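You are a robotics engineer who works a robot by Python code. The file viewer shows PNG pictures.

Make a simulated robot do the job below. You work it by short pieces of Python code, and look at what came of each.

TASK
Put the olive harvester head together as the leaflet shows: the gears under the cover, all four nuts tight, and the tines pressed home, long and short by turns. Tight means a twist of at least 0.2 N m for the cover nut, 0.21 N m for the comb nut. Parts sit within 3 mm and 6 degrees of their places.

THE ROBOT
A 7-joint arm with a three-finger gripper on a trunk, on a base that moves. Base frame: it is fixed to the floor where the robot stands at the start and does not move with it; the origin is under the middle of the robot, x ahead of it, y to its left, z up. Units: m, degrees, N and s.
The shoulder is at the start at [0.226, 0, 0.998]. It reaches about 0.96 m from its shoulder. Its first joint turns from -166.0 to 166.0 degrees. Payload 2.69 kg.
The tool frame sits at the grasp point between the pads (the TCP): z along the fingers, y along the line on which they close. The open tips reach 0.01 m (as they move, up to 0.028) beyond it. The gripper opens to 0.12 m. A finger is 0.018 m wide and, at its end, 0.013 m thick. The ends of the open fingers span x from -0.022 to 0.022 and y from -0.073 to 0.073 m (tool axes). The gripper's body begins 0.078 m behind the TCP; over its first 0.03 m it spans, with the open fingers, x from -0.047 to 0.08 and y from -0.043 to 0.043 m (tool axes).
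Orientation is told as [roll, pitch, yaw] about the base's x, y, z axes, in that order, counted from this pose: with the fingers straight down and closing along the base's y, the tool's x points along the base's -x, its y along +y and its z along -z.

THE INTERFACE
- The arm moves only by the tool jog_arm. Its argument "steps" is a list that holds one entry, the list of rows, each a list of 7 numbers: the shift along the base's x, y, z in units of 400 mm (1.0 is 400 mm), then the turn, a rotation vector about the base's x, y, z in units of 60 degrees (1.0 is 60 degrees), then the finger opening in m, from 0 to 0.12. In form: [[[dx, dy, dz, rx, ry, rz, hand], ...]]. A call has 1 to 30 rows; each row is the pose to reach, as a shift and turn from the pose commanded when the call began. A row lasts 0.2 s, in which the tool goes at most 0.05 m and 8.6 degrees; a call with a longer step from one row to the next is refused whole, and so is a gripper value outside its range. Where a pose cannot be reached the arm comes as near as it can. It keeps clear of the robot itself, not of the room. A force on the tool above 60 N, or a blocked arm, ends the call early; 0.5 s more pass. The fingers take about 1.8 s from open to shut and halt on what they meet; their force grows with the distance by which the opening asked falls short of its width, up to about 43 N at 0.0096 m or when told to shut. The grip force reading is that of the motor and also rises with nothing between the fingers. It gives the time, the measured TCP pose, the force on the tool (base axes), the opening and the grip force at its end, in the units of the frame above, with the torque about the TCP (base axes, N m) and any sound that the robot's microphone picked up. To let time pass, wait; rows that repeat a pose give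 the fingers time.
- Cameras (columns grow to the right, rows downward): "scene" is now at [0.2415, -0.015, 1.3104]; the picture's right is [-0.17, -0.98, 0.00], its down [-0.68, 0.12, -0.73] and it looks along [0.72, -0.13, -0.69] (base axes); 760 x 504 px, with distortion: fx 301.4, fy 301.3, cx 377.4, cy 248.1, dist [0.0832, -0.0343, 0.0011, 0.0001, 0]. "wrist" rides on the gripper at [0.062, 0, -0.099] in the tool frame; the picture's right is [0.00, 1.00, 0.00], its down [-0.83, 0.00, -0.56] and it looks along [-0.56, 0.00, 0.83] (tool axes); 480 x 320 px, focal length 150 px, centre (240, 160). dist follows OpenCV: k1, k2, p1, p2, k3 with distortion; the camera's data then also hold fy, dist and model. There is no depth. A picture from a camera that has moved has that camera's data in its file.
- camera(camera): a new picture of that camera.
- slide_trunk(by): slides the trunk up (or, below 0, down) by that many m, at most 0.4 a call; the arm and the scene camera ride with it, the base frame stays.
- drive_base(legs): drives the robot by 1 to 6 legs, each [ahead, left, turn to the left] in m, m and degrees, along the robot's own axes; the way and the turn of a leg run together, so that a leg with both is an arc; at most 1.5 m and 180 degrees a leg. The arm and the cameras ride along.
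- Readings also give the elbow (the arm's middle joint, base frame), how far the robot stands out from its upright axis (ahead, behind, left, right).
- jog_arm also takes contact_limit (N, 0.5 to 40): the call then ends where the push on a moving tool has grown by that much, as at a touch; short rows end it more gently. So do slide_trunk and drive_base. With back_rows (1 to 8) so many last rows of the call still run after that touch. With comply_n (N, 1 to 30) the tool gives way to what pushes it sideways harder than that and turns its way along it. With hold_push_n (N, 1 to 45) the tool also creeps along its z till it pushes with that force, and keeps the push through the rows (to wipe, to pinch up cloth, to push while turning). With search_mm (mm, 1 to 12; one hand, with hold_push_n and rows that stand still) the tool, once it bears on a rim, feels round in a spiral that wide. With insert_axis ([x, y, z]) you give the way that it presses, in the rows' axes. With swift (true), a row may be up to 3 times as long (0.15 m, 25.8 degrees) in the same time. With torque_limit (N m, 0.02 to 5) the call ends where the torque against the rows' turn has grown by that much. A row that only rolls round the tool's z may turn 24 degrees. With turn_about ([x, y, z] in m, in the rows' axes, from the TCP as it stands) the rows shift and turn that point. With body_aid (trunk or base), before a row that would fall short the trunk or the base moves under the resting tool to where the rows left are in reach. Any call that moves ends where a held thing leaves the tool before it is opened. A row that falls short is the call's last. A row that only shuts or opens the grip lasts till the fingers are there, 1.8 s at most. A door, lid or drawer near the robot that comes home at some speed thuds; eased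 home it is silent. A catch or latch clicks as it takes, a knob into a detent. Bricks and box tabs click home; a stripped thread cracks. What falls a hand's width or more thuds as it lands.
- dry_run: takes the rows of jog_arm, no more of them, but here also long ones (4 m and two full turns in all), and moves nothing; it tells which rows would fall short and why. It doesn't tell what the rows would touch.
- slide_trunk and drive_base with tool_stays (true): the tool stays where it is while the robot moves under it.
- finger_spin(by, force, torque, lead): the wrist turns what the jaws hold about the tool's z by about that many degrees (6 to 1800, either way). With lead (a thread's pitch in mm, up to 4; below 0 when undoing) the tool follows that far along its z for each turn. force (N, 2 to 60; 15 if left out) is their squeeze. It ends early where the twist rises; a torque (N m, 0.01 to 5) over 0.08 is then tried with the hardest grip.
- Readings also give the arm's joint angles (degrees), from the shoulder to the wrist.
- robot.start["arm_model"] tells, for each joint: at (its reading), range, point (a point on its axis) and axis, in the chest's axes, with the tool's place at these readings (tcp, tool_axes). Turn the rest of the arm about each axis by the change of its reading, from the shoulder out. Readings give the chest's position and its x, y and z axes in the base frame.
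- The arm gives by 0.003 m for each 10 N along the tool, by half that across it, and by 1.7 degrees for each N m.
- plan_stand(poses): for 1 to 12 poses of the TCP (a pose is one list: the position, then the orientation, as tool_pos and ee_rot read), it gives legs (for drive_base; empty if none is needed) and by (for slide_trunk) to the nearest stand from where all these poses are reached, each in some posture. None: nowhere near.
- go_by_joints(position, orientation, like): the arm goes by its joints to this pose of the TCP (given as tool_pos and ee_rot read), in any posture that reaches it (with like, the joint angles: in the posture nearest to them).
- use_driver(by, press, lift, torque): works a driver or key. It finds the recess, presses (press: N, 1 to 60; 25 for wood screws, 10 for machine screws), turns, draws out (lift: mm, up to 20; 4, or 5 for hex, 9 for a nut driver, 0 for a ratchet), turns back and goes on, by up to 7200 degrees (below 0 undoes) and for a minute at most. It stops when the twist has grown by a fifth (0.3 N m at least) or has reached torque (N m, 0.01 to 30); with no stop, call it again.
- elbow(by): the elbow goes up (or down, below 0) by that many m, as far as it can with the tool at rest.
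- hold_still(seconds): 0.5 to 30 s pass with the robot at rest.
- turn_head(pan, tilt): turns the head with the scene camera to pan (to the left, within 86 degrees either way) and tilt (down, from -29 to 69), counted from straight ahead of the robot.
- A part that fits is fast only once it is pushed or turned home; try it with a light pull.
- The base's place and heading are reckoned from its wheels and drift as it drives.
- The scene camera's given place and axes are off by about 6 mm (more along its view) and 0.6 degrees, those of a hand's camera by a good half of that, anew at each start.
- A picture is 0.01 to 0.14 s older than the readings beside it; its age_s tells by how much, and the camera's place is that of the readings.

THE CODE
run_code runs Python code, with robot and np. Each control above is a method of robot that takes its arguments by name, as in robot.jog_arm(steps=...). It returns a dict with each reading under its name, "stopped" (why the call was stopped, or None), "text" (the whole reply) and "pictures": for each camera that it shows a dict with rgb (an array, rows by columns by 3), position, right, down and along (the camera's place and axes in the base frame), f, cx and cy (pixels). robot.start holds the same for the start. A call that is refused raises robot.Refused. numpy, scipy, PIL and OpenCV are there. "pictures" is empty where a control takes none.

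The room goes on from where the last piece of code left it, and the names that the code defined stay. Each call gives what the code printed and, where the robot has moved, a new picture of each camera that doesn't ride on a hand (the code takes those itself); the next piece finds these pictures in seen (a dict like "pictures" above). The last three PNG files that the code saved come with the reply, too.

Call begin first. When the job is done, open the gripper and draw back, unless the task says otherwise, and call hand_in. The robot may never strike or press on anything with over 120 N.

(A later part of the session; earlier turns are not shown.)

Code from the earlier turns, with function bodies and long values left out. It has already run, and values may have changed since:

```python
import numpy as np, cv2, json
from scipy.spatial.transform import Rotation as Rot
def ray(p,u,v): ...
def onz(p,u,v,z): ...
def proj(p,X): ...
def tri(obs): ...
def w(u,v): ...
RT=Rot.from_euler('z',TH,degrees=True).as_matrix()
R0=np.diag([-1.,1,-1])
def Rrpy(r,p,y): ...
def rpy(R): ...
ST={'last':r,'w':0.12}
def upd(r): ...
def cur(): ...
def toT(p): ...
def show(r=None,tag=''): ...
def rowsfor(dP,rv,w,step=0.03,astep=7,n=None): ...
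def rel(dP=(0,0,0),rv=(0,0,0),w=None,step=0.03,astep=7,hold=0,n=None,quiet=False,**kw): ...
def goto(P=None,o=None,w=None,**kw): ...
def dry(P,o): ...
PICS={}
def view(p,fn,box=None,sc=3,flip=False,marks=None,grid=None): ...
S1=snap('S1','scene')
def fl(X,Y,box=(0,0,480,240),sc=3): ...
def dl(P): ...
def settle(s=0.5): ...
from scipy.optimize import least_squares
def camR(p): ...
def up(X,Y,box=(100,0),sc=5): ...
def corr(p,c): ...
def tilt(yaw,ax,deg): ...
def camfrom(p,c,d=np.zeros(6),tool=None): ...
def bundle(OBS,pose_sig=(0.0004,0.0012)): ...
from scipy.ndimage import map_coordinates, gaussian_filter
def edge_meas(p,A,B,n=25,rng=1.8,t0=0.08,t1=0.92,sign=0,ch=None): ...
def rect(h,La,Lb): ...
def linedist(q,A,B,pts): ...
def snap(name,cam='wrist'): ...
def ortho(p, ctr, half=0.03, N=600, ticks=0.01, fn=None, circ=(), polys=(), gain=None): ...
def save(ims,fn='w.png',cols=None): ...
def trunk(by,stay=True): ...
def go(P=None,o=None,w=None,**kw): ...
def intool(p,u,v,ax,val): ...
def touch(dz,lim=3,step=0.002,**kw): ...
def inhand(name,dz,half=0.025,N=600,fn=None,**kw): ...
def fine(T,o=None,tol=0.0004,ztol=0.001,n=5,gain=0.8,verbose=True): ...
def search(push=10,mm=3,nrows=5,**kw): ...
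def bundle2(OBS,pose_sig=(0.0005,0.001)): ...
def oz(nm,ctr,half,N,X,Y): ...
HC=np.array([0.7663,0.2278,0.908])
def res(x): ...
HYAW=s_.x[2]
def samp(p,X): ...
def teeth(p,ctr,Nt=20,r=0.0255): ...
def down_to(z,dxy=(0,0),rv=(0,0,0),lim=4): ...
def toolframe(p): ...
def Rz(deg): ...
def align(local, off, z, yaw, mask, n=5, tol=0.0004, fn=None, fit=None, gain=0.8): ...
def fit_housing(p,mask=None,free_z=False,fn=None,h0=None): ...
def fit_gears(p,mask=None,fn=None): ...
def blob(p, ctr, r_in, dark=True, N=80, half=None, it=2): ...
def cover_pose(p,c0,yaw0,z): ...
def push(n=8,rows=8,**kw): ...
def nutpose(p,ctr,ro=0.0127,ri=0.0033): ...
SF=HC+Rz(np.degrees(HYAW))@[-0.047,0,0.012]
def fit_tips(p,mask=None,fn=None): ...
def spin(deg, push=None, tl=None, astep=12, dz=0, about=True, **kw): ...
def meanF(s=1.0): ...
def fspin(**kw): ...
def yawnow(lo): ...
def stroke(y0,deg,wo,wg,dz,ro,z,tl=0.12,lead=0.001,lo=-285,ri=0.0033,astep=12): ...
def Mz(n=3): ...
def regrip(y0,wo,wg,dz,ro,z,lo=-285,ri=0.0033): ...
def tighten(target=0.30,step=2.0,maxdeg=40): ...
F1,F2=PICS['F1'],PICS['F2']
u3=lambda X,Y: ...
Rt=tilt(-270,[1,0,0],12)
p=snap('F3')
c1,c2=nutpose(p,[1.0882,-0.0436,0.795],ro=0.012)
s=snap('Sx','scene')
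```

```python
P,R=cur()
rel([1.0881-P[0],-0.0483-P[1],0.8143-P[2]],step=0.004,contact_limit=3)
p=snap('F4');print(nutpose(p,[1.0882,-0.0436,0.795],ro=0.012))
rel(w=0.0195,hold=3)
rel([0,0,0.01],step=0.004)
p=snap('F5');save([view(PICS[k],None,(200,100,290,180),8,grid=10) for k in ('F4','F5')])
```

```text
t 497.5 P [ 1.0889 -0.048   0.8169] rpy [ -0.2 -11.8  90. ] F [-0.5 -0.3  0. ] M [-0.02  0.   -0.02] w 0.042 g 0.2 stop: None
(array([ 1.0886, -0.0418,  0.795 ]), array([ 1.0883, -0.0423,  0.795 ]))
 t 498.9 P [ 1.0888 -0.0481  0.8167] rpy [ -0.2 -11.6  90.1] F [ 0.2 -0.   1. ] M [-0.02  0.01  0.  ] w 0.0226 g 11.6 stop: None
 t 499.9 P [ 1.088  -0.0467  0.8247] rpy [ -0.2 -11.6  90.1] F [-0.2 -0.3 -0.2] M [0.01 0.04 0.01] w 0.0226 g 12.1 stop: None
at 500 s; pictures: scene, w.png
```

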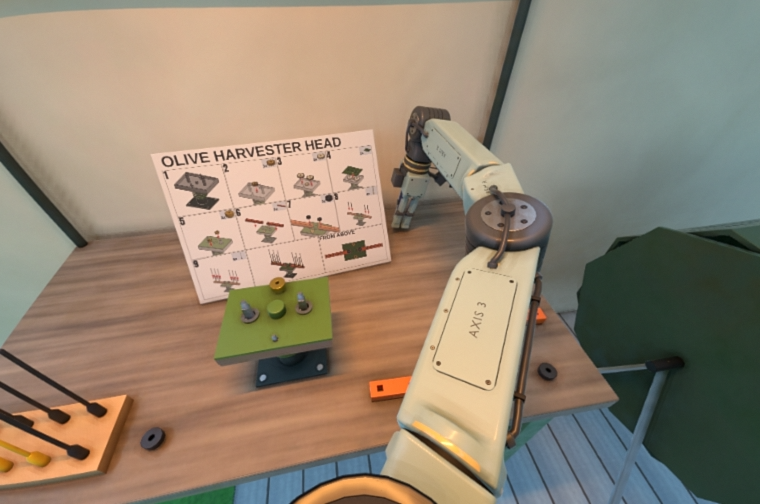

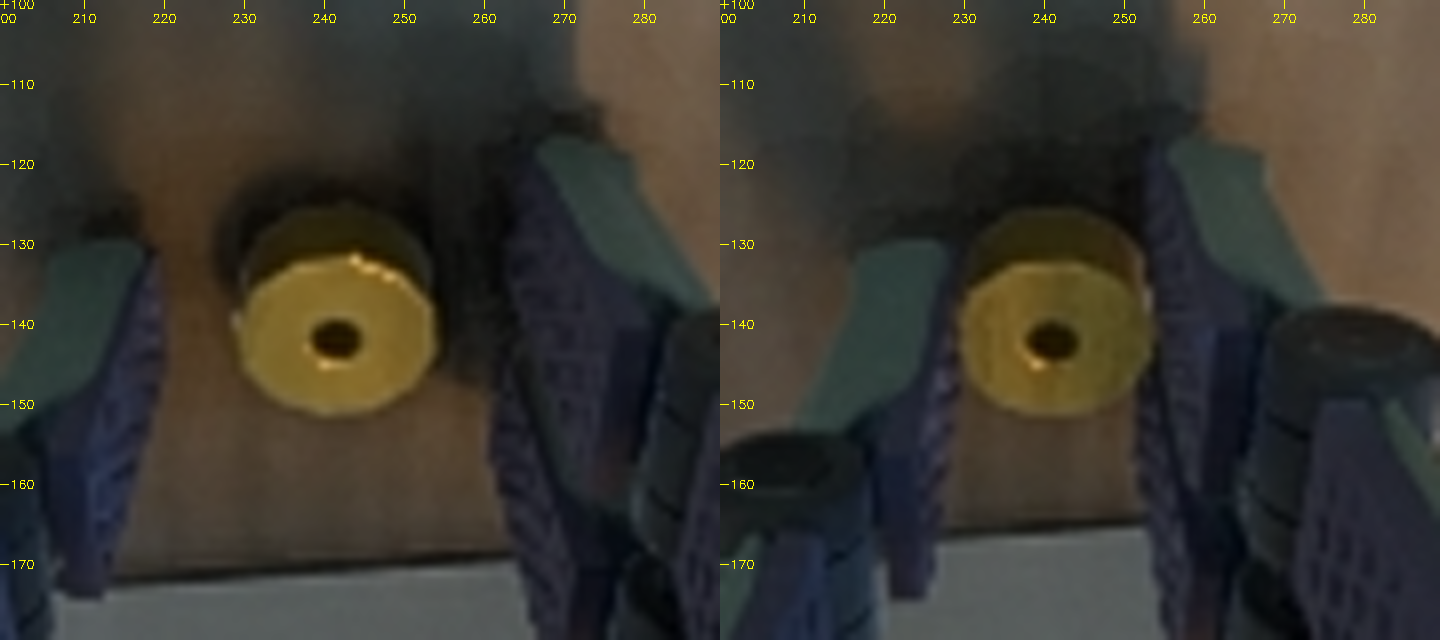

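```python
rel([-0.02,-0.09,0.005],quiet=True);rel([-0.13,0,0],quiet=True)
touch(0.022,2.5,step=0.001)
rel(w=0.042,hold=2,quiet=True)
P,R=cur();n0=P+R@[0,0,0.0235];n0[2]=0.795
rel([0,0,0.03],quiet=True)
go([n0[0],n0[1],0.835],[0,0,-270],quiet=True)
go([n0[0],n0[1],0.835],[0,0,-180]);settle()
p=snap('N10');P,R=p['tool'];c1,c2=nutpose(p,n0,ro=0.012);print(n0,c1,c2,P)
def facets(p,c,r=0.0119,Nt=12):
    th=np.linspace(0,2*np.pi,360,endpoint=False);U=np.stack([np.cos(th),np.sin(th),0*th],1);rs=np.arange(r-0.002,r+0.002,0.00005)
    G=samp(p,np.array(c)+rs[:,None,None]*U[None]);g=gaussian_filter(np.linalg.norm(G[10:]-G[:-10],axis=-1),(3,1.5));rr=(rs[10:]+rs[:-10])[np.argmax(g,0)]/2
    rr=rr-gaussian_filter(rr,15,mode='wrap');rr=np.clip(rr,-0.0004,0.0004);F=np.mean(rr*np.exp(1j*Nt*th))
    return np.degrees(np.angle(F))/Nt,abs(F)*2000
print(facets(p,c1))
ortho(p,c1,half=0.02,N=700,fn='w.png',ticks=0.005,gain=0.7);
```

```text
t 506.4 P [ 0.939  -0.1374  0.8156] rpy [ -0.3 -11.7  90. ] F [-0.2  0.2  0.9] M [-0.    0.01 -0.01] w 0.0226 g 12.2 stop: stopped in row 17: the force on the tool changed by as much as was asked; the commanded pose now lies on the row's line, as far along as the tool got
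 t 511.9 P [ 0.9386 -0.1341  0.8358] rpy [   0.1   -0.2 -179.9] F [-0.3  0.6 -0.1] M [-0.05 -0.02  0.01] w 0.0417 g 0.1 stop: None
[ 0.9392 -0.1326  0.795 ] [ 0.9389 -0.1341  0.795 ] [ 0.9394 -0.1342  0.795 ] [ 0.9386 -0.134   0.8357]
(np.float64(-4.827686128657779), np.float64(0.13298304718171158))
at 512 s; pictures: scene, w.png
```

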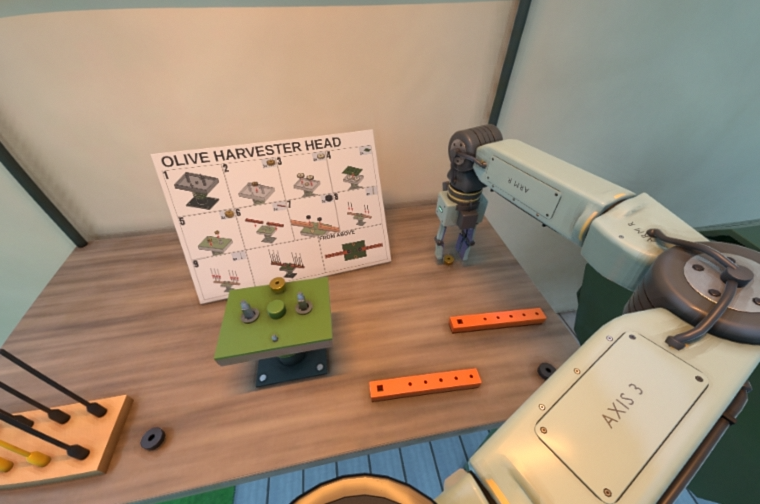

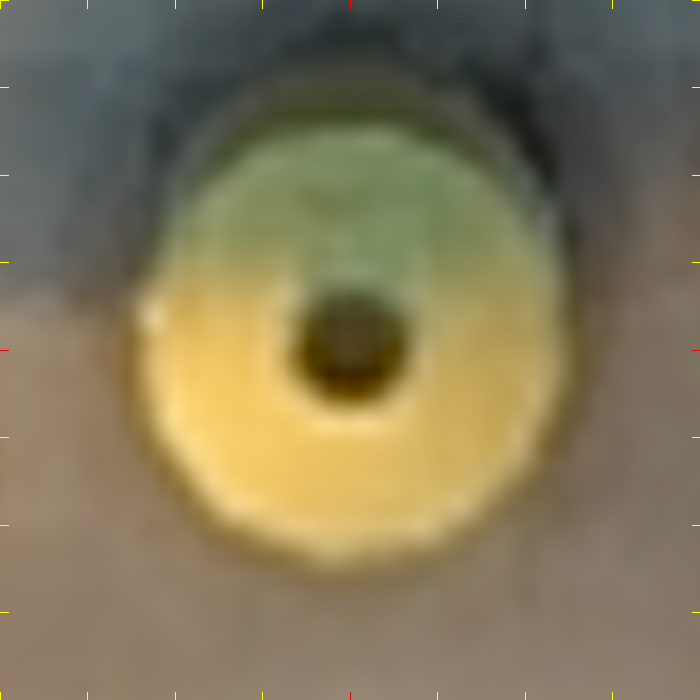

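```python
rv=np.degrees(Rot.from_matrix(Rrpy(0,0,-170)@R.T).as_rotvec())
rel([c1[0]-P[0],c1[1]-P[1],-0.01],rv,quiet=True)
down_to(0.8108)
p=snap('N2');c1,c2=nutpose(toolframe(p),[0,0,0.795-cur()[0][2]],ro=0.012);print(c1,c2)
if np.abs(c1[:2]).max()>0.001:rel(Rz(-170)@[c1[0],c1[1],0]*0.8,hold=1)
rel(w=0.017,hold=3);zg=cur()[0][2]
rel([0,0,0.012],step=0.004)
DZ=zg-0.795;p=snap('N3');q=toolframe(p);c1,c2=nutpose(q,[0,0,-DZ],ro=0.012);print(DZ,c1,c2)
ortho(q,[0,0,-DZ],half=0.025,N=500,fn='w1.png',ticks=0.005,circ=[(c1,.0033),(c2,.012)],gain=0.7)
assert 0.021<ST['last']['width']<0.025
OFF=np.array([(c1[0]+c2[0])/2,(c1[1]+c2[1])/2,-DZ-0.015])
go([0.90,-0.13,1.0],quiet=True)
go([SF[0],SF[1],1.0],[0,0,-180],quiet=True)
go([SF[0],SF[1],0.958],[0,0,-180])
align((-0.047,0),OFF,0.956,-180,None,fit=fit_tips,fn='w0.png')
```

```text
t 514.4 P [ 0.9395 -0.133   0.8098] rpy [   0.     0.3 -170. ] F [-0.6  0.4  0.3] M [-0.01  0.02 -0.02] w 0.0417 g 0.1 stop: None
[ 0.0004 -0.     -0.0148] [-0.0001  0.0001 -0.0148]
 t 516.0 P [ 0.9395 -0.1329  0.8097] rpy [   0.1    0.3 -170. ] F [-0.  -0.4 -0.1] M [-0.01 -0.    0.  ] w 0.0225 g 18.5 stop: None
 t 516.9 P [ 0.9386 -0.1333  0.823 ] rpy [   0.     0.3 -170. ] F [ 0.5 -0.3 -0.4] M [0. 0. 0.] w 0.0225 g 19.0 stop: None
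0.014699999999999935 [ 0.0003  0.0004 -0.0147] [ 0.      0.0005 -0.0147]
 t 522.8 P [0.7184 0.2292 0.9594] rpy [ -0.5  -0.1 180. ] F [ 1.  -0.  -1.1] M [0.01 0.02 0.02] w 0.0225 g 18.7 stop: None
tips d [-0.07  0.44  0.  ] L 81.18 yaw 0.06
  err [ 1.  -0.9 -3.4] [-0.5 -0.1  0. ]
tips d [ 0.34 -0.19  0.  ] L 80.93 yaw 0.15
  err [ 0.2  0.8 -0.9] [ 0.  -0.1  0. ]
tips d [ 0.3  -0.35  0.  ] L 81.04 yaw 0.22
  err [ 0.2  0.6 -0.9] [ 0.  -0.1  0. ]
tips d [0.73 0.46 0.  ] L 80.34 yaw 0.23
  err [ 0.3 -0.4 -0.5] [ 0.  -0.1  0. ]
 t 524.5 P [0.7199 0.229  0.9565] rpy [  0.   -0.1 180. ] F [ 1.   0.4 -0.6] M [ 0.02 -0.02  0.  ] w 0.0225 g 18.4 stop: None
at 525 s; pictures: scene, w1.png, w0.png
```

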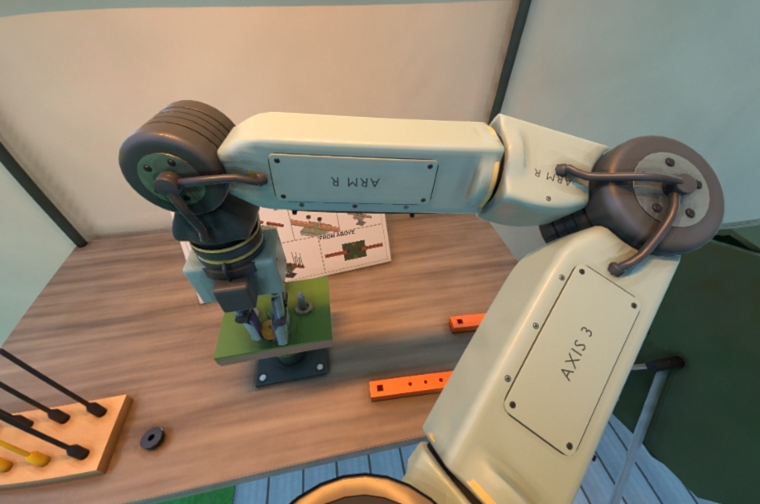

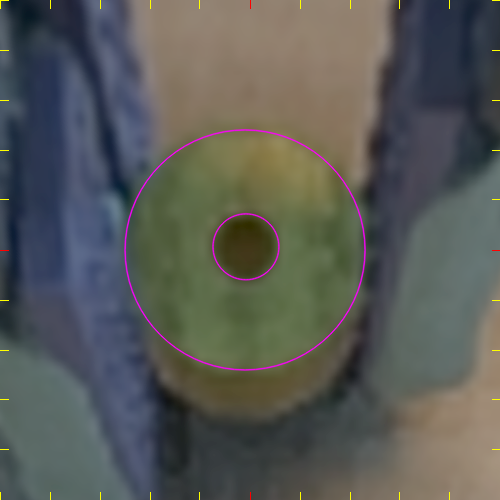

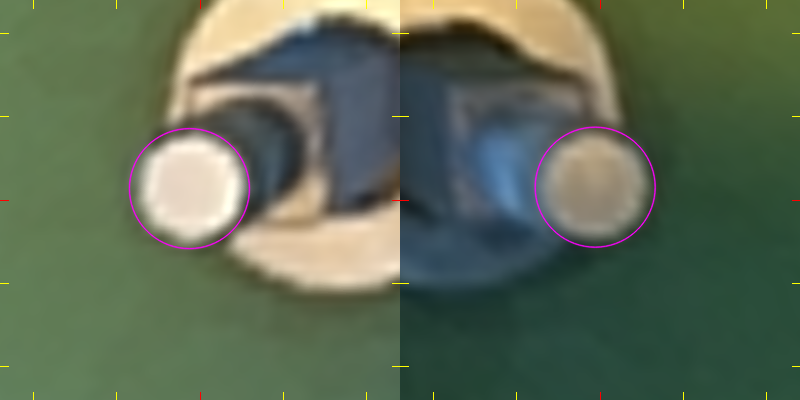

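```python
r=rel([0.0002,-0.0003,-0.015],step=0.0007,contact_limit=2.5)
p=snap('N11');fit_tips(p);view(p,'w1.png',(160,20,320,180),6,grid=10)
print(ST['last']['joint angles'])
if cur()[0][2]<0.9495:
    spin(-30,push=2.5)
    r=spin(118,push=4,tl=0.15);print(r['joint angles'])
```

```text
t 528.5 P [0.7206 0.2284 0.9465] rpy [   0.    -0.2 -179.9] F [-3.6  1.9 -3. ] M [0.01 0.05 0.  ] w 0.0225 g 18.3 stop: stopped in row 18: the force on the tool changed by as much as was asked; the commanded pose now lies on the row's line, as far along as the tool got
tips d [1.35 0.32 0.  ] L 81.27 yaw 0.17
[56.5, 110.9, -63.3, 134.2, -56.4, 93.0, 83.6]
 t 529.6 P [0.7193 0.229  0.9459] rpy [   0.1   -0.3 -150.4] F [-3.6 -0.1  2. ] M [-0.02  0.07 -0.16] w 0.0225 g 17.9 stop: None
 t 532.0 P [0.7203 0.2273 0.9448] rpy [ 0.2 -0.4 92.4] F [-1.4  2.5  2.8] M [ 0.03 -0.02  0.01] w 0.0225 g 18.0 stop: None
[64.2, 124.9, -66.6, 134.3, -49.4, 80.2, 161.7]
at 532 s; pictures: scene, w1.png
```

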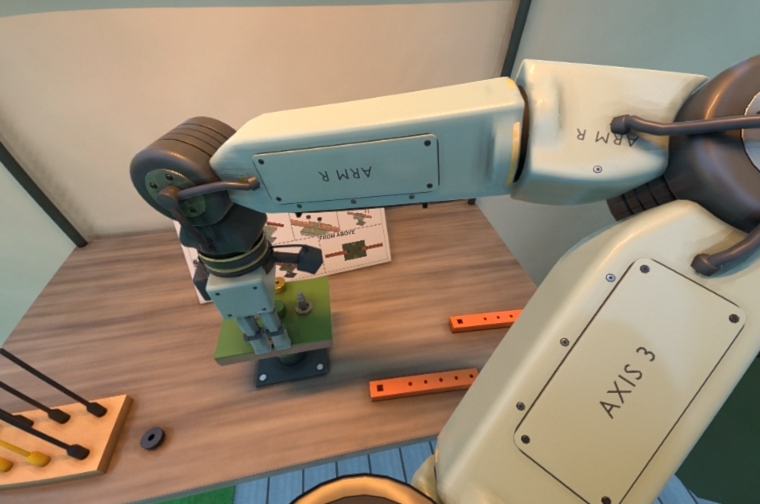

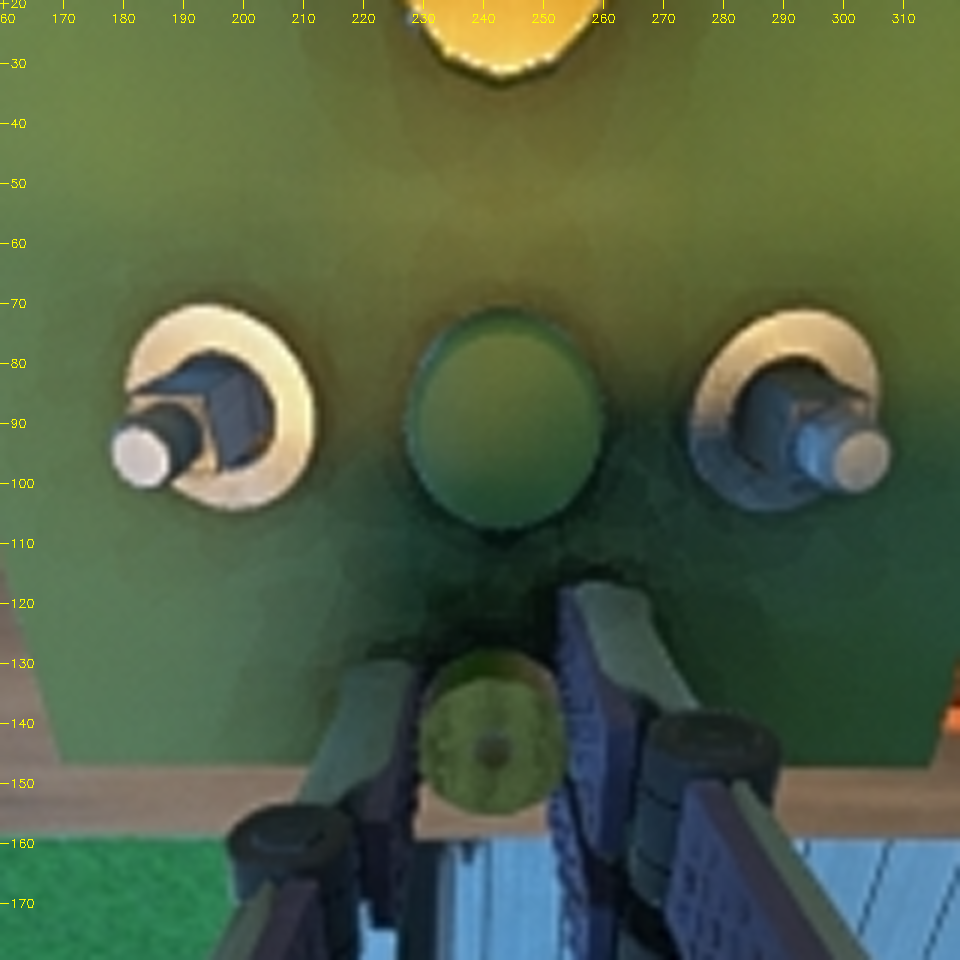

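```python
OFF=np.array([-0.0001,0.00045,-0.03])
tot=88
for i in range(14):
    zt=0.9468-tot/360*0.0006
    regrip(-148,0.032,0.017,0.0150,0.012,zt)
    r=spin(120,tl=0.12,astep=10,dz=-0.0003)
    if r['stopped']:break
    tot+=120
print(tot)
```

```text
e [ 1.9 -1.9  0. ] gripped x 0.88 z 0.9459 w 0.0225 F [-0.6, 3.4, -0.3] M [0.02, 0.04, -0.05]
 t 539.6 P [0.7206 0.2277 0.9451] rpy [ 0.  -0.2 91.9] F [1.9 3.9 0.3] M [0.04 0.04 0.03] w 0.0225 g 17.9 stop: None
  e [ 0.7 -1.6  0. ] gripped x -0.55 z 0.9465 w 0.0227 F [0.8, 0.8, 0.3] M [0.03, 0.02, -0.02]
 t 546.8 P [0.7207 0.2267 0.9457] rpy [-0.1  0.  92. ] F [0.5 0.5 0.1] M [0.04 0.01 0.04] w 0.0221 g 18.0 stop: None
  e [ 0.6 -0.8  0. ] gripped x -0.65 z 0.9471 w 0.0224 F [-0.1, 1.3, -0.6] M [0.03, 0.01, 0.0]
 t 553.5 P [0.7203 0.2267 0.9462] rpy [-0.1 -0.2 91.9] F [-0.2  3.7  2.9] M [ 0.07 -0.03  0.03] w 0.0224 g 20.9 stop: None
  e [ 0.4 -0.8  0. ] gripped x 0.89 z 0.9453 w 0.0224 F [0.4, 3.6, 0.0] M [0.03, 0.0, 0.0]
 t 560.5 P [0.7197 0.228  0.945 ] rpy [ 0.2 -0.1 92.5] F [ 1.5 -1.   1.6] M [-0.02 -0.16  0.  ] w 0.0224 g 19.9 stop: None
  e [ 0.5 -0.7  0. ] gripped x 0.44 z 0.947 w 0.0225 F [0.7, 1.5, 0.4] M [-0.02, -0.02, 0.04]
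 t 567.1 P [0.7208 0.2284 0.9458] rpy [ 0.4  0.3 91.8] F [-4.2 -2.2  2.9] M [0.02 0.01 0.04] w 0.0225 g 21.6 stop: None
  e [1.6 0.2 0. ] gripped x 0.59 z 0.9452 w 0.0227 F [0.4, 1.5, -0.4] M [0.04, 0.0, -0.01]
 t 574.0 P [0.7211 0.228  0.946 ] rpy [-0.1  0.1 92.3] F [ 1.8 -1.5  0. ] M [0.01 0.01 0.01] w 0.0225 g 21.5 stop: None
  e [ 1.3 -0.9  0. ] gripped x 0.6 z 0.9446 w 0.0224 F [-1.1, 3.8, -0.2] M [0.06, -0.01, 0.05]
 t 581.3 P [0.7207 0.227  0.9428] rpy [-0.2  0.2 92.2] F [ 0.1  0.2 -3.4] M [-0.03 -0.07 -0.04] w 0.0224 g 19.9 stop: None
  e [-0.7 -0.   0. ] gripped x 0.07 z 0.9471 w 0.0222 F [-0.9, -0.3, 0.1] M [0.05, 0.03, 0.01]
 t 589.0 P [0.7202 0.2265 0.9456] rpy [ 0.1  0.3 92. ] F [-3.  -1.3  2.2] M [-0.11  0.12  0.02] w 0.0222 g 18.8 stop: None
  e [ 1.3 -1.8  0. ] gripped x 0.04 z 0.945 w 0.0229 F [0.3, 1.4, 0.2] M [0.08, 0.03, 0.01]
 t 596.0 P [0.7203 0.2276 0.9444] rpy [-0.1  0.2 92. ] F [-1.8 -3.2  1.3] M [-0.12 -0.03  0.02] w 0.0225 g 21.7 stop: None
  e [ 1. -1.  0.] gripped x -0.02 z 0.9454 w 0.0223 F [-0.5, 1.1, 1.0] M [0.04, 0.01, 0.04]
 t 603.0 P [0.7207 0.2263 0.9439] rpy [-0.   0.3 92. ] F [-0.9 -2.6  1.4] M [-0.11 -0.06  0.05] w 0.0223 g 21.3 stop: None
  e [ 1.5 -0.5  0. ] gripped x 0.47 z 0.9429 w 0.0223 F [0.1, -2.3, 0.1] M [-0.01, 0.0, 0.04]
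 t 609.8 P [0.7213 0.2265 0.9438] rpy [-0.1  0.3 92.2] F [ 0.1 -4.1  0.7] M [-0.04 -0.02  0.11] w 0.0223 g 21.3 stop: None
  e [ 0.7 -1.1  0. ] gripped x -0.02 z 0.9439 w 0.0228 F [-0.7, 0.8, 1.1] M [-0.02, 0.02, 0.05]
 t 615.4 P [0.719  0.228  0.9448] rpy [   0.1   -0.1 -168.8] F [-0.9 -0.5 -0.1] M [-0.04  0.04 -0.09] w 0.0226 g 21.3 stop: stopped in row 3: the torque grew by the amount asked; the commanded pose is now the measured one
1408
at 615 s; pictures: scene
```

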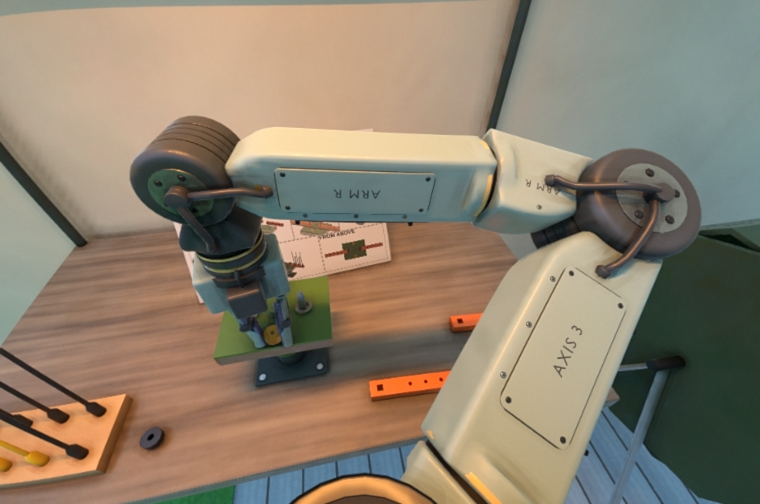

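```python
STD=('stopped','text','t','tool_pos','ee_rot','contact_force','moment','width','grasp_force','joint angles','elbow','trunk travel left (down, up)','robot x, y, heading','stands out','chest position','chest axes','head pan, tilt','pictures','mean force',"joints allow a turn about the tool's z of")
def extra(r):return {k:v for k,v in r.items() if k not in STD}
def tighten(target=0.32,step=3.0,maxdeg=40):
    tot=0;ms=[]
    while tot<maxdeg:
        P,R=cur()
        r=upd(robot.jog_arm(steps=[[[0,0,0,0,0,-step/60,ST['w']]]],turn_about=[float(x) for x in RT@(R@R0.T@OFF)]));tot+=step
        ms.append(r['moment'][2]);ex=extra(r)
        if ex:print(ex)
        if (len(ms)>=3 and np.mean(ms[-3:])>=target) or ms[-1]>target+0.15 or r['stopped'] or ex:break
    print(tot,ms);show();return np.mean(ms[-3:])
rel(w=0.010,hold=2)
m=tighten(0.32,3,96)
```

```text
t 616.3 P [0.7191 0.2281 0.9448] rpy [   0.    -0.3 -168.4] F [-0.2 -3.8 -0.7] M [-0.01 -0.   -0.04] w 0.0226 g 41.4 stop: None
96 [0.19, 0.16, 0.18, 0.23, 0.21, 0.18, 0.23, 0.2, 0.21, 0.23, 0.24, 0.24, 0.24, 0.29, 0.24, 0.27, 0.29, 0.32, 0.31, 0.28, 0.26, 0.32, 0.32, 0.27, 0.26, 0.31, 0.21, 0.26, 0.23, 0.32, 0.3, 0.27]
 t 633.0 P [0.7211 0.2269 0.9431] rpy [ 0.3  0.1 96.5] F [ 0.5 -3.9  0. ] M [-0.09 -0.    0.27] w 0.0226 g 41.9 stop: None
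at 633 s; pictures: scene
```

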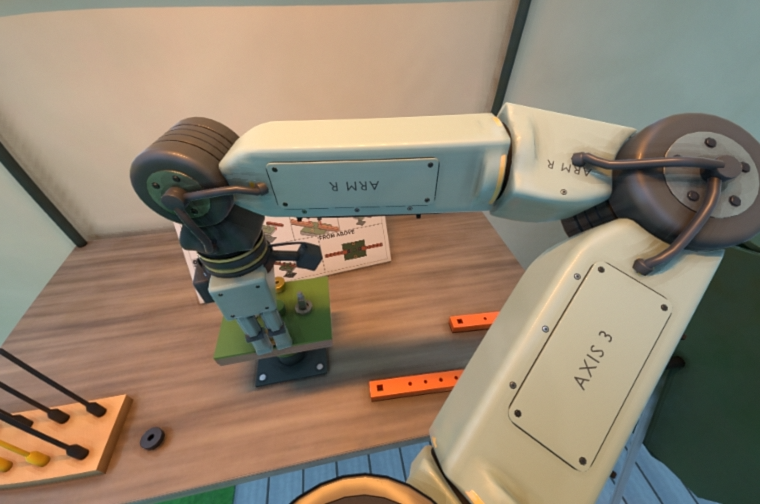

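```python
regrip(-173.5,0.032,0.010,0.0150,0.012,0.9445)
m=tighten(0.34,3,27)
```

```text
e [ 0.7 -0.5  0. ] gripped x 0.1 z 0.9446 w 0.0225 F [0.1, 1.2, -0.5] M [-0.05, 0.03, 0.04]
15 [0.24, 0.32, 0.29, 0.34, 0.39]
 t 639.3 P [0.7204 0.2259 0.9436] rpy [  0.   -0.1 172.1] F [ 3.2 -3.8  3.6] M [ 0.   -0.06  0.39] w 0.0225 g 43.2 stop: None
at 639 s; pictures: scene
```

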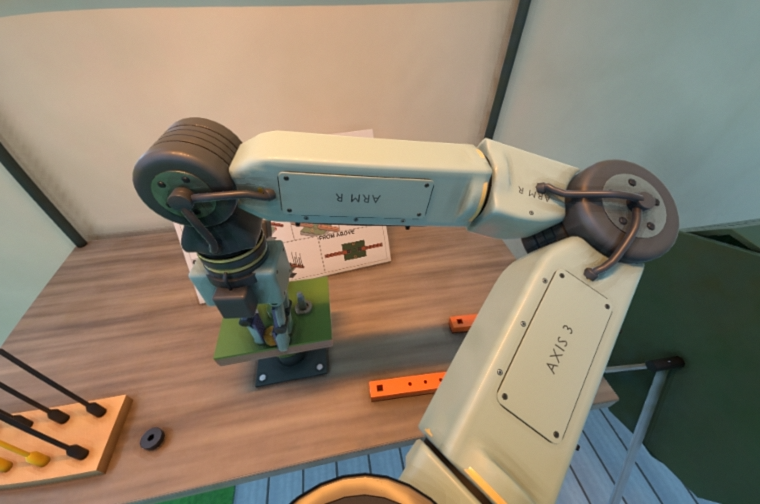

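```python
rel(w=0.032,hold=1,quiet=True)
rel([0,0,0.06],step=0.015,quiet=True)
go([0.76,0.0,1.0],[0,0,-200],w=0.06,quiet=True)
go([0.76,-0.09,0.90],[0,0,-270],quiet=True)
go([0.76,-0.085,0.865],[0,0,-270]);settle();print(ST['last']['joint angles'])
p=snap('B1');view(p,'w0.png',(100,0,380,220),5,grid=20)
ortho(p,[0.76,-0.15,0.802],half=0.11,N=1100,fn='w1.png');
```

```text
t 647.0 P [ 0.7606 -0.0841  0.8642] rpy [-0.   0.3 90.2] F [0.4 0.5 0.1] M [0.01 0.   0.  ] w 0.0601 g 0.2 stop: None
[99.6, 108.2, -82.8, 124.8, -71.3, 85.4, 115.4]
at 648 s; pictures: scene, w0.png, w1.png
```

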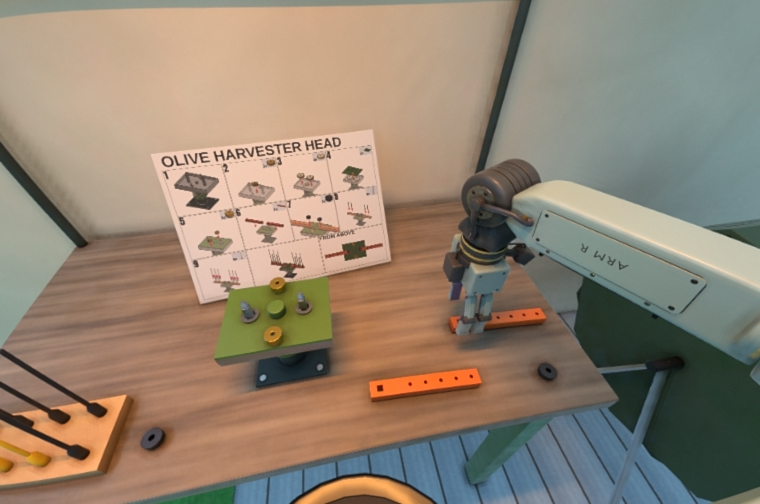

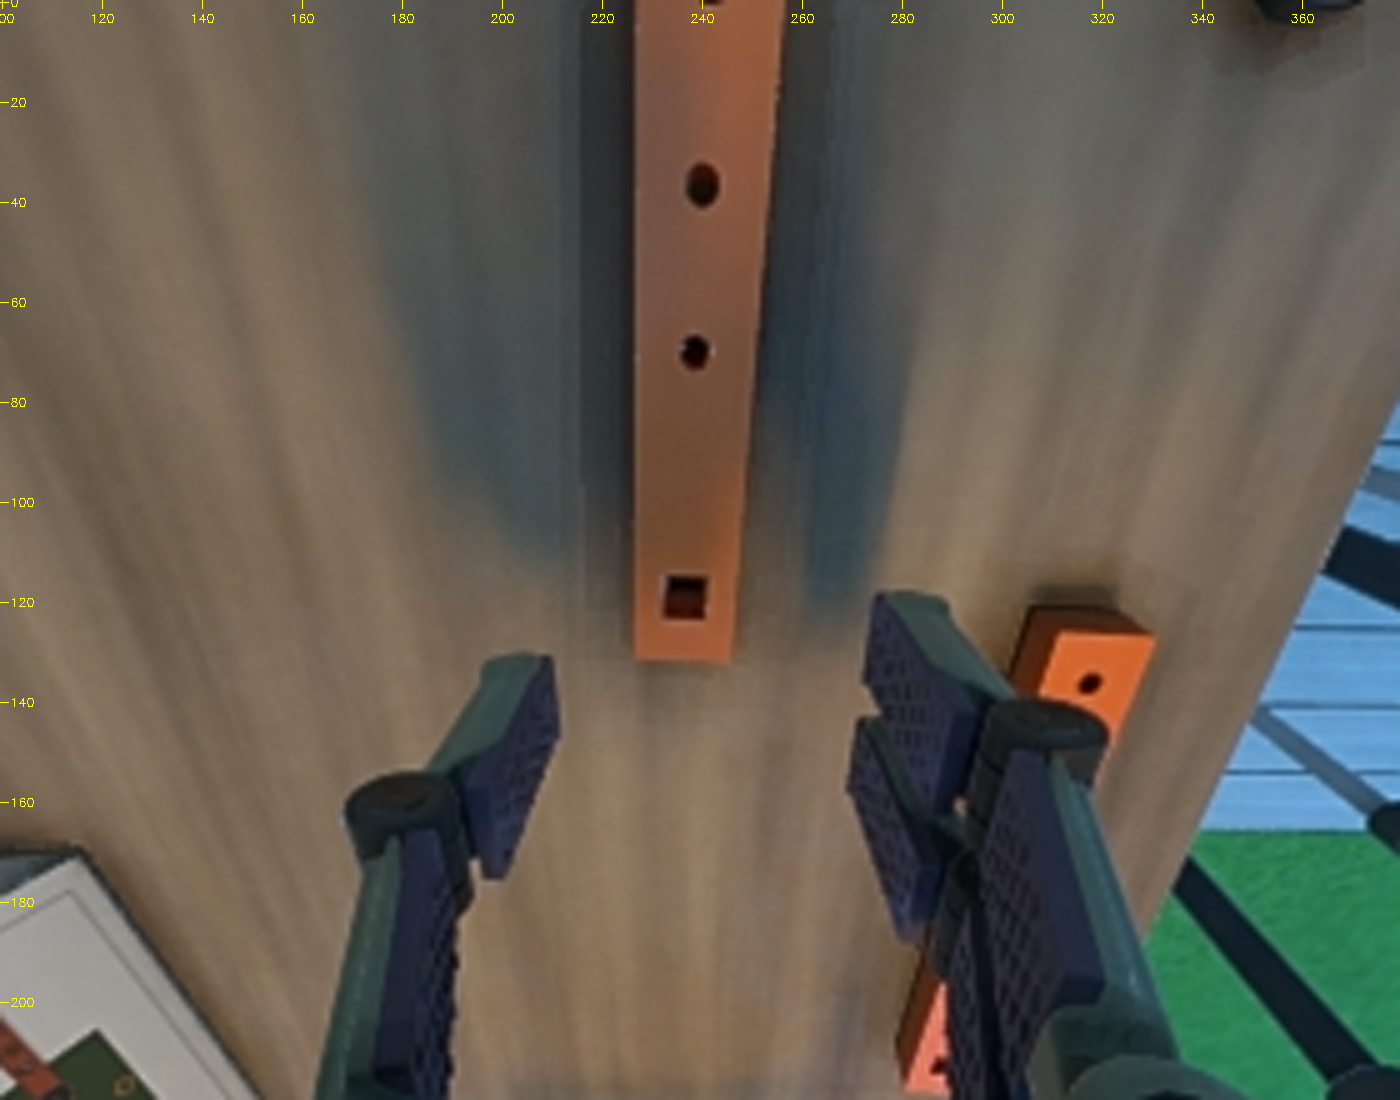

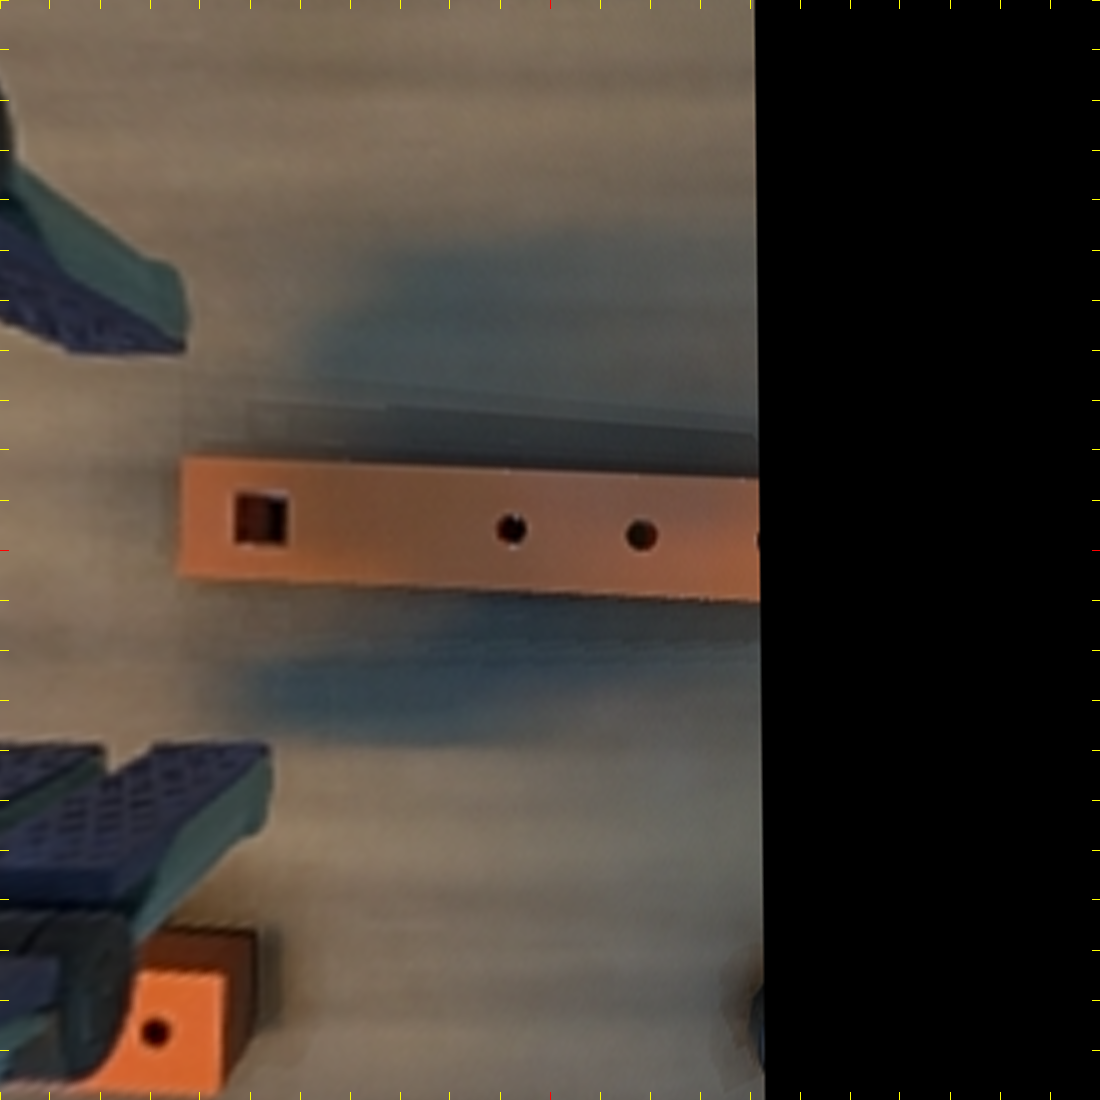

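```python
print('top z',tri([(PICS['B1'],*up(686,598)),(PICS['F2'],*u3(1268,426))]),tri([(PICS['B1'],*up(694,352)),(PICS['G8'],*u3(475,183)),(PICS['F2'],*u3(1347,329))]))
def square(p,ctr,h=0.0052,yaw=0):
    from scipy.optimize import minimize
    t=np.linspace(-0.7,0.7,9)*h;Q=Rz(yaw)
    pts=[];ns=[]
    for n_ in ([1,0,0],[-1,0,0],[0,1,0],[0,-1,0]):
        n_=np.array(n_);tt=np.array([-n_[1],n_[0],0])
        for s in t:pts.append(Q@(n_*h+tt*s));ns.append(Q@n_)
    pts=np.array(pts);ns=np.array(ns)
    def f(x):
        c=np.array(ctr)+[x[0]/1e3,x[1]/1e3,0];d=(samp(p,c+pts+ns*0.0008)-samp(p,c+pts-ns*0.0008)).mean(1);return -np.mean(np.sign(d)*np.sqrt(abs(d)))
    best=min([(f((i,j)),i,j) for i in np.arange(-3,3.1,0.75) for j in np.arange(-3,3.1,0.75)])
    x0=np.array(best[1:]);s=minimize(f,x0,method='Nelder-Mead',options=dict(initial_simplex=x0+[[0,0],[.4,0],[0,.4]],xatol=0.01))
    return np.array(ctr)+np.r_[s.x/1e3,0]
go([0.7659,-0.107,0.84],[0,0,-272.4],w=0.042);settle()
p=snap('B2');P,R=p['tool'];sq=square(p,[0.7665,-0.092,0.802],yaw=-2.4);h2=blob(p,[0.763,-0.168,0.802],0.0031);d=(h2-sq)/np.linalg.norm(h2-sq);print(sq,h2,np.linalg.norm(h2-sq),np.degrees(np.arctan2(d[1],d[0])),P)
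T=sq+d*0.015;yw=np.degrees(np.arctan2(d[1],d[0]))-180
rv=np.degrees(Rot.from_matrix(Rrpy(0,0,yw)@R.T).as_rotvec())
rel([T[0]-P[0],T[1]-P[1],-0.006],rv,quiet=True)
down_to(0.813)
rel(w=0.012,hold=3);zg=cur()[0][2]
p=snap('B3')
rel([0,0,0.012],step=0.004);settle();show()
DZ=zg-0.802;p=snap('B4')
for k in ('B3','B4'):
    q=toolframe(PICS[k]);sq=square(q,[0.015,0,-DZ]);h1=blob(q,[-0.035,0,-DZ],0.0031);h2=blob(q,[-0.061,0,-DZ],0.0031);print(sq,h1,h2)
ortho(q,[-0.025,0,-DZ],half=0.06,N=900,fn='w.png',circ=[(sq,0.0052),(h1,.0031),(h2,.0031)]);
```

```text
top z (array([ 0.7659, -0.0925,  0.8029]), [0.0, 0.0]) (array([ 0.7641, -0.1419,  0.8029]), [0.7, 1.0, 0.3])
 t 648.3 P [ 0.7661 -0.1073  0.8393] rpy [-0.1 -0.1 87.7] F [-0.2 -0.7 -0.7] M [-0.02  0.04 -0.01] w 0.0419 g 0.0 stop: None
[ 0.7667 -0.0918  0.802 ] [ 0.7637 -0.1682  0.802 ] 0.07641580526438009 -92.26111020900072 [ 0.7659 -0.107   0.8397]
 t 650.8 P [ 0.7648 -0.1072  0.8139] rpy [-0.1  0.  87.8] F [-0.4  0.2  0.6] M [ 0.02 -0.04  0.01] w 0.0419 g 0.0 stop: None
 t 652.6 P [ 0.7648 -0.1072  0.8139] rpy [-0.1 -0.  87.7] F [-0.1 -0.7  0.4] M [ 0.03 -0.01 -0.02] w 0.0238 g 42.7 stop: None
 t 653.6 P [ 0.7661 -0.1079  0.8245] rpy [-0.1 -0.1 87.8] F [-0.  -0.7 -0.8] M [ 0.06 -0.02  0.02] w 0.0238 g 42.7 stop: None
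 t 654.1 P [ 0.7649 -0.1079  0.8248] rpy [-0.2 -0.1 87.7] F [-0.2 -0.4 -1.5] M [0.06 0.02 0.02] w 0.0238 g 42.4 stop: None
[ 0.0158 -0.0001 -0.0119] [-0.035  -0.0001 -0.0119] [-0.0614 -0.0001 -0.0119]
[ 0.0158 -0.0001 -0.0119] [-0.035  -0.0001 -0.0119] [-0.0613 -0.0002 -0.0119]
at 654 s; pictures: scene, w.png
```

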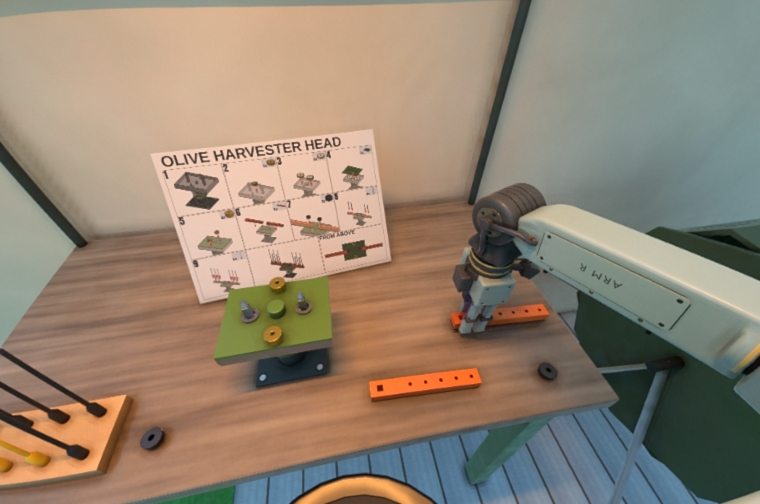

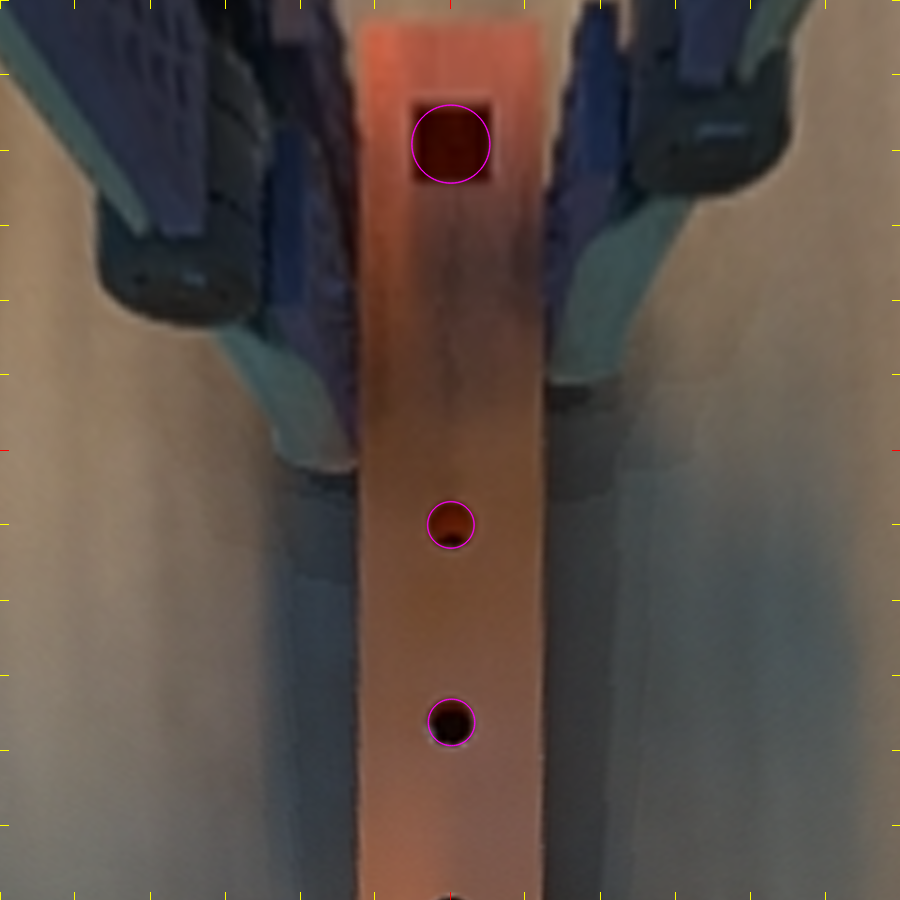

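```python
OFF=np.array([0.0154,-0.0001,-0.0335])
go([0.765,-0.10,1.02],quiet=True)
go([0.765,-0.08,1.02],[0,0,-180],quiet=True)
go([0.765,-0.04,1.02],[0,0,-89.8],quiet=True)
TL=HC+Rz(np.degrees(HYAW))@[0,0.04,0.042];T=TL-Rz(-89.8)@OFF;print(T)
go([T[0],T[1],1.02],[0,0,-89.8],quiet=True)
go([T[0],T[1],0.992],[0,0,-89.8]);settle()
ZC=0.9135
def greenness(c):return c[...,1]-(c[...,0]+c[...,2])/2
def fit_cover(p,mask=None,fn=None,z=None,ret_all=False):
    hh=np.r_[HC[:2],ZC,HYAW];hp=hh.copy()
    for rng in (2.2,1.4):
        E=[];Cn=rect(hh,*LC)
        for k in range(4):
            e=edge_meas(p,Cn[k],Cn[(k+1)%4],rng=rng,n=60,t0=0.04,t1=0.96)
            if not len(e):continue
            ok=e[:,1]<200
            for (x0,y0,x1,y1) in mask or []:ok&=~((e[:,0]>x0)&(e[:,0]<x1)&(e[:,1]>y0)&(e[:,1]<y1))
            e=e[ok]
            if not len(e):continue
            X=np.array([onz(p,u,v,ZC) for u,v in e]);t=Cn[(k+1)%4]-Cn[k];t/=np.linalg.norm(t);nn=np.array([-t[1],t[0],0]);nn*=np.sign(nn@(hh[:3]-Cn[k]))
            ci=samp(p,X+nn*0.002);co=samp(p,X-nn*0.002)
            ok=(greenness(ci)/ci.mean(1)>0.2)&(greenness(co)/co.mean(1)<0.13)&(ci[:,1]>ci[:,2]*1.2)
            if ok.sum()>2:E.append((k,e[ok]))
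        def res(x):
            Cs=rect(x,*LC);return np.r_[np.concatenate([linedist(p,Cs[k],Cs[(k+1)%4],e) for k,e in E])/0.3,(x-hp)/[0.001,0.001,0.00001,0.005]]
        hh=least_squares(res,hh,x_scale=0.001,loss='soft_l1').x
    if fn:view(p,fn,(100,0,380,210),5,marks=np.vstack([e for k,e in E]))
    print('cover d mm',np.round((hh[:2]-HC[:2])*1000,2),'yaw',round(np.degrees(hh[3]),2),[(k,len(e)) for k,e in E])
    if ret_all:return hh,E
    return np.r_[hh[:2]-COFF,0.908,hh[3]]
LC=np.array([0.06,0.08]);COFF=np.zeros(2)
# tie the cover's outline to the shaft tips in the earlier views
for k in ['K4','N4','N11','C11','K1','K3','K2']:
    hh,E=fit_cover(PICS[k],ret_all=True);Cs=rect(hh,*LC)
    print(k,[round(float(np.median(linedist(PICS[k],Cs[j],Cs[(j+1)%4],e))),2) for j,e in E])
    if k in('K4','N4','N11'):fit_tips(PICS[k])
p=snap('B5');fit_cover(p,fn='w.png');
```

```text
[0.7662 0.2832 0.9835]
 t 665.4 P [0.7673 0.2816 0.9931] rpy [  0.2   0.4 -89.5] F [-1.1  0.7 -0.9] M [-0.07  0.   -0.01] w 0.0238 g 42.8 stop: None
cover d mm [-0.14  0.4 ] yaw 0.04 [(0, 7), (1, 7), (2, 33), (3, 14)]
K4 [0.1, -0.01, -0.0, -0.02]
tips d [0.55 0.27 0.  ] L 80.93 yaw 0.41
cover d mm [-0.32 -0.04] yaw 0.08 [(1, 9), (2, 23), (3, 25)]
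N4 [-0.13, -0.02, -0.04]
tips d [-0.09 -0.03  0.  ] L 81.25 yaw 0.32
cover d mm [ 0.32 -0.65] yaw 0.16 [(0, 26), (1, 15), (3, 24)]
N11 [-0.06, -0.12, -0.23]
tips d [1.35 0.32 0.  ] L 81.27 yaw 0.17
cover d mm [-0.02  0.42] yaw 0.18 [(0, 33), (1, 38), (2, 38), (3, 35)]
C11 [-0.38, -0.04, -0.29, -0.41]
cover d mm [-0.69  0.95] yaw -0.04 [(1, 52), (2, 28), (3, 32)]
K1 [0.07, -0.04, 0.09]
cover d mm [-1.09  0.17] yaw -0.07 [(1, 44), (2, 28), (3, 32)]
K3 [-0.03, -0.01, 0.09]
cover d mm [-0.67 -0.96] yaw 0.58 [(0, 10), (1, 11), (2, 52), (3, 32)]
K2 [-0.68, -0.27, 0.01, -0.03]
cover d mm [-0.78 -0.91] yaw 0.05 [(0, 6), (1, 38), (2, 18), (3, 22)]
at 666 s; pictures: scene, w.png
```

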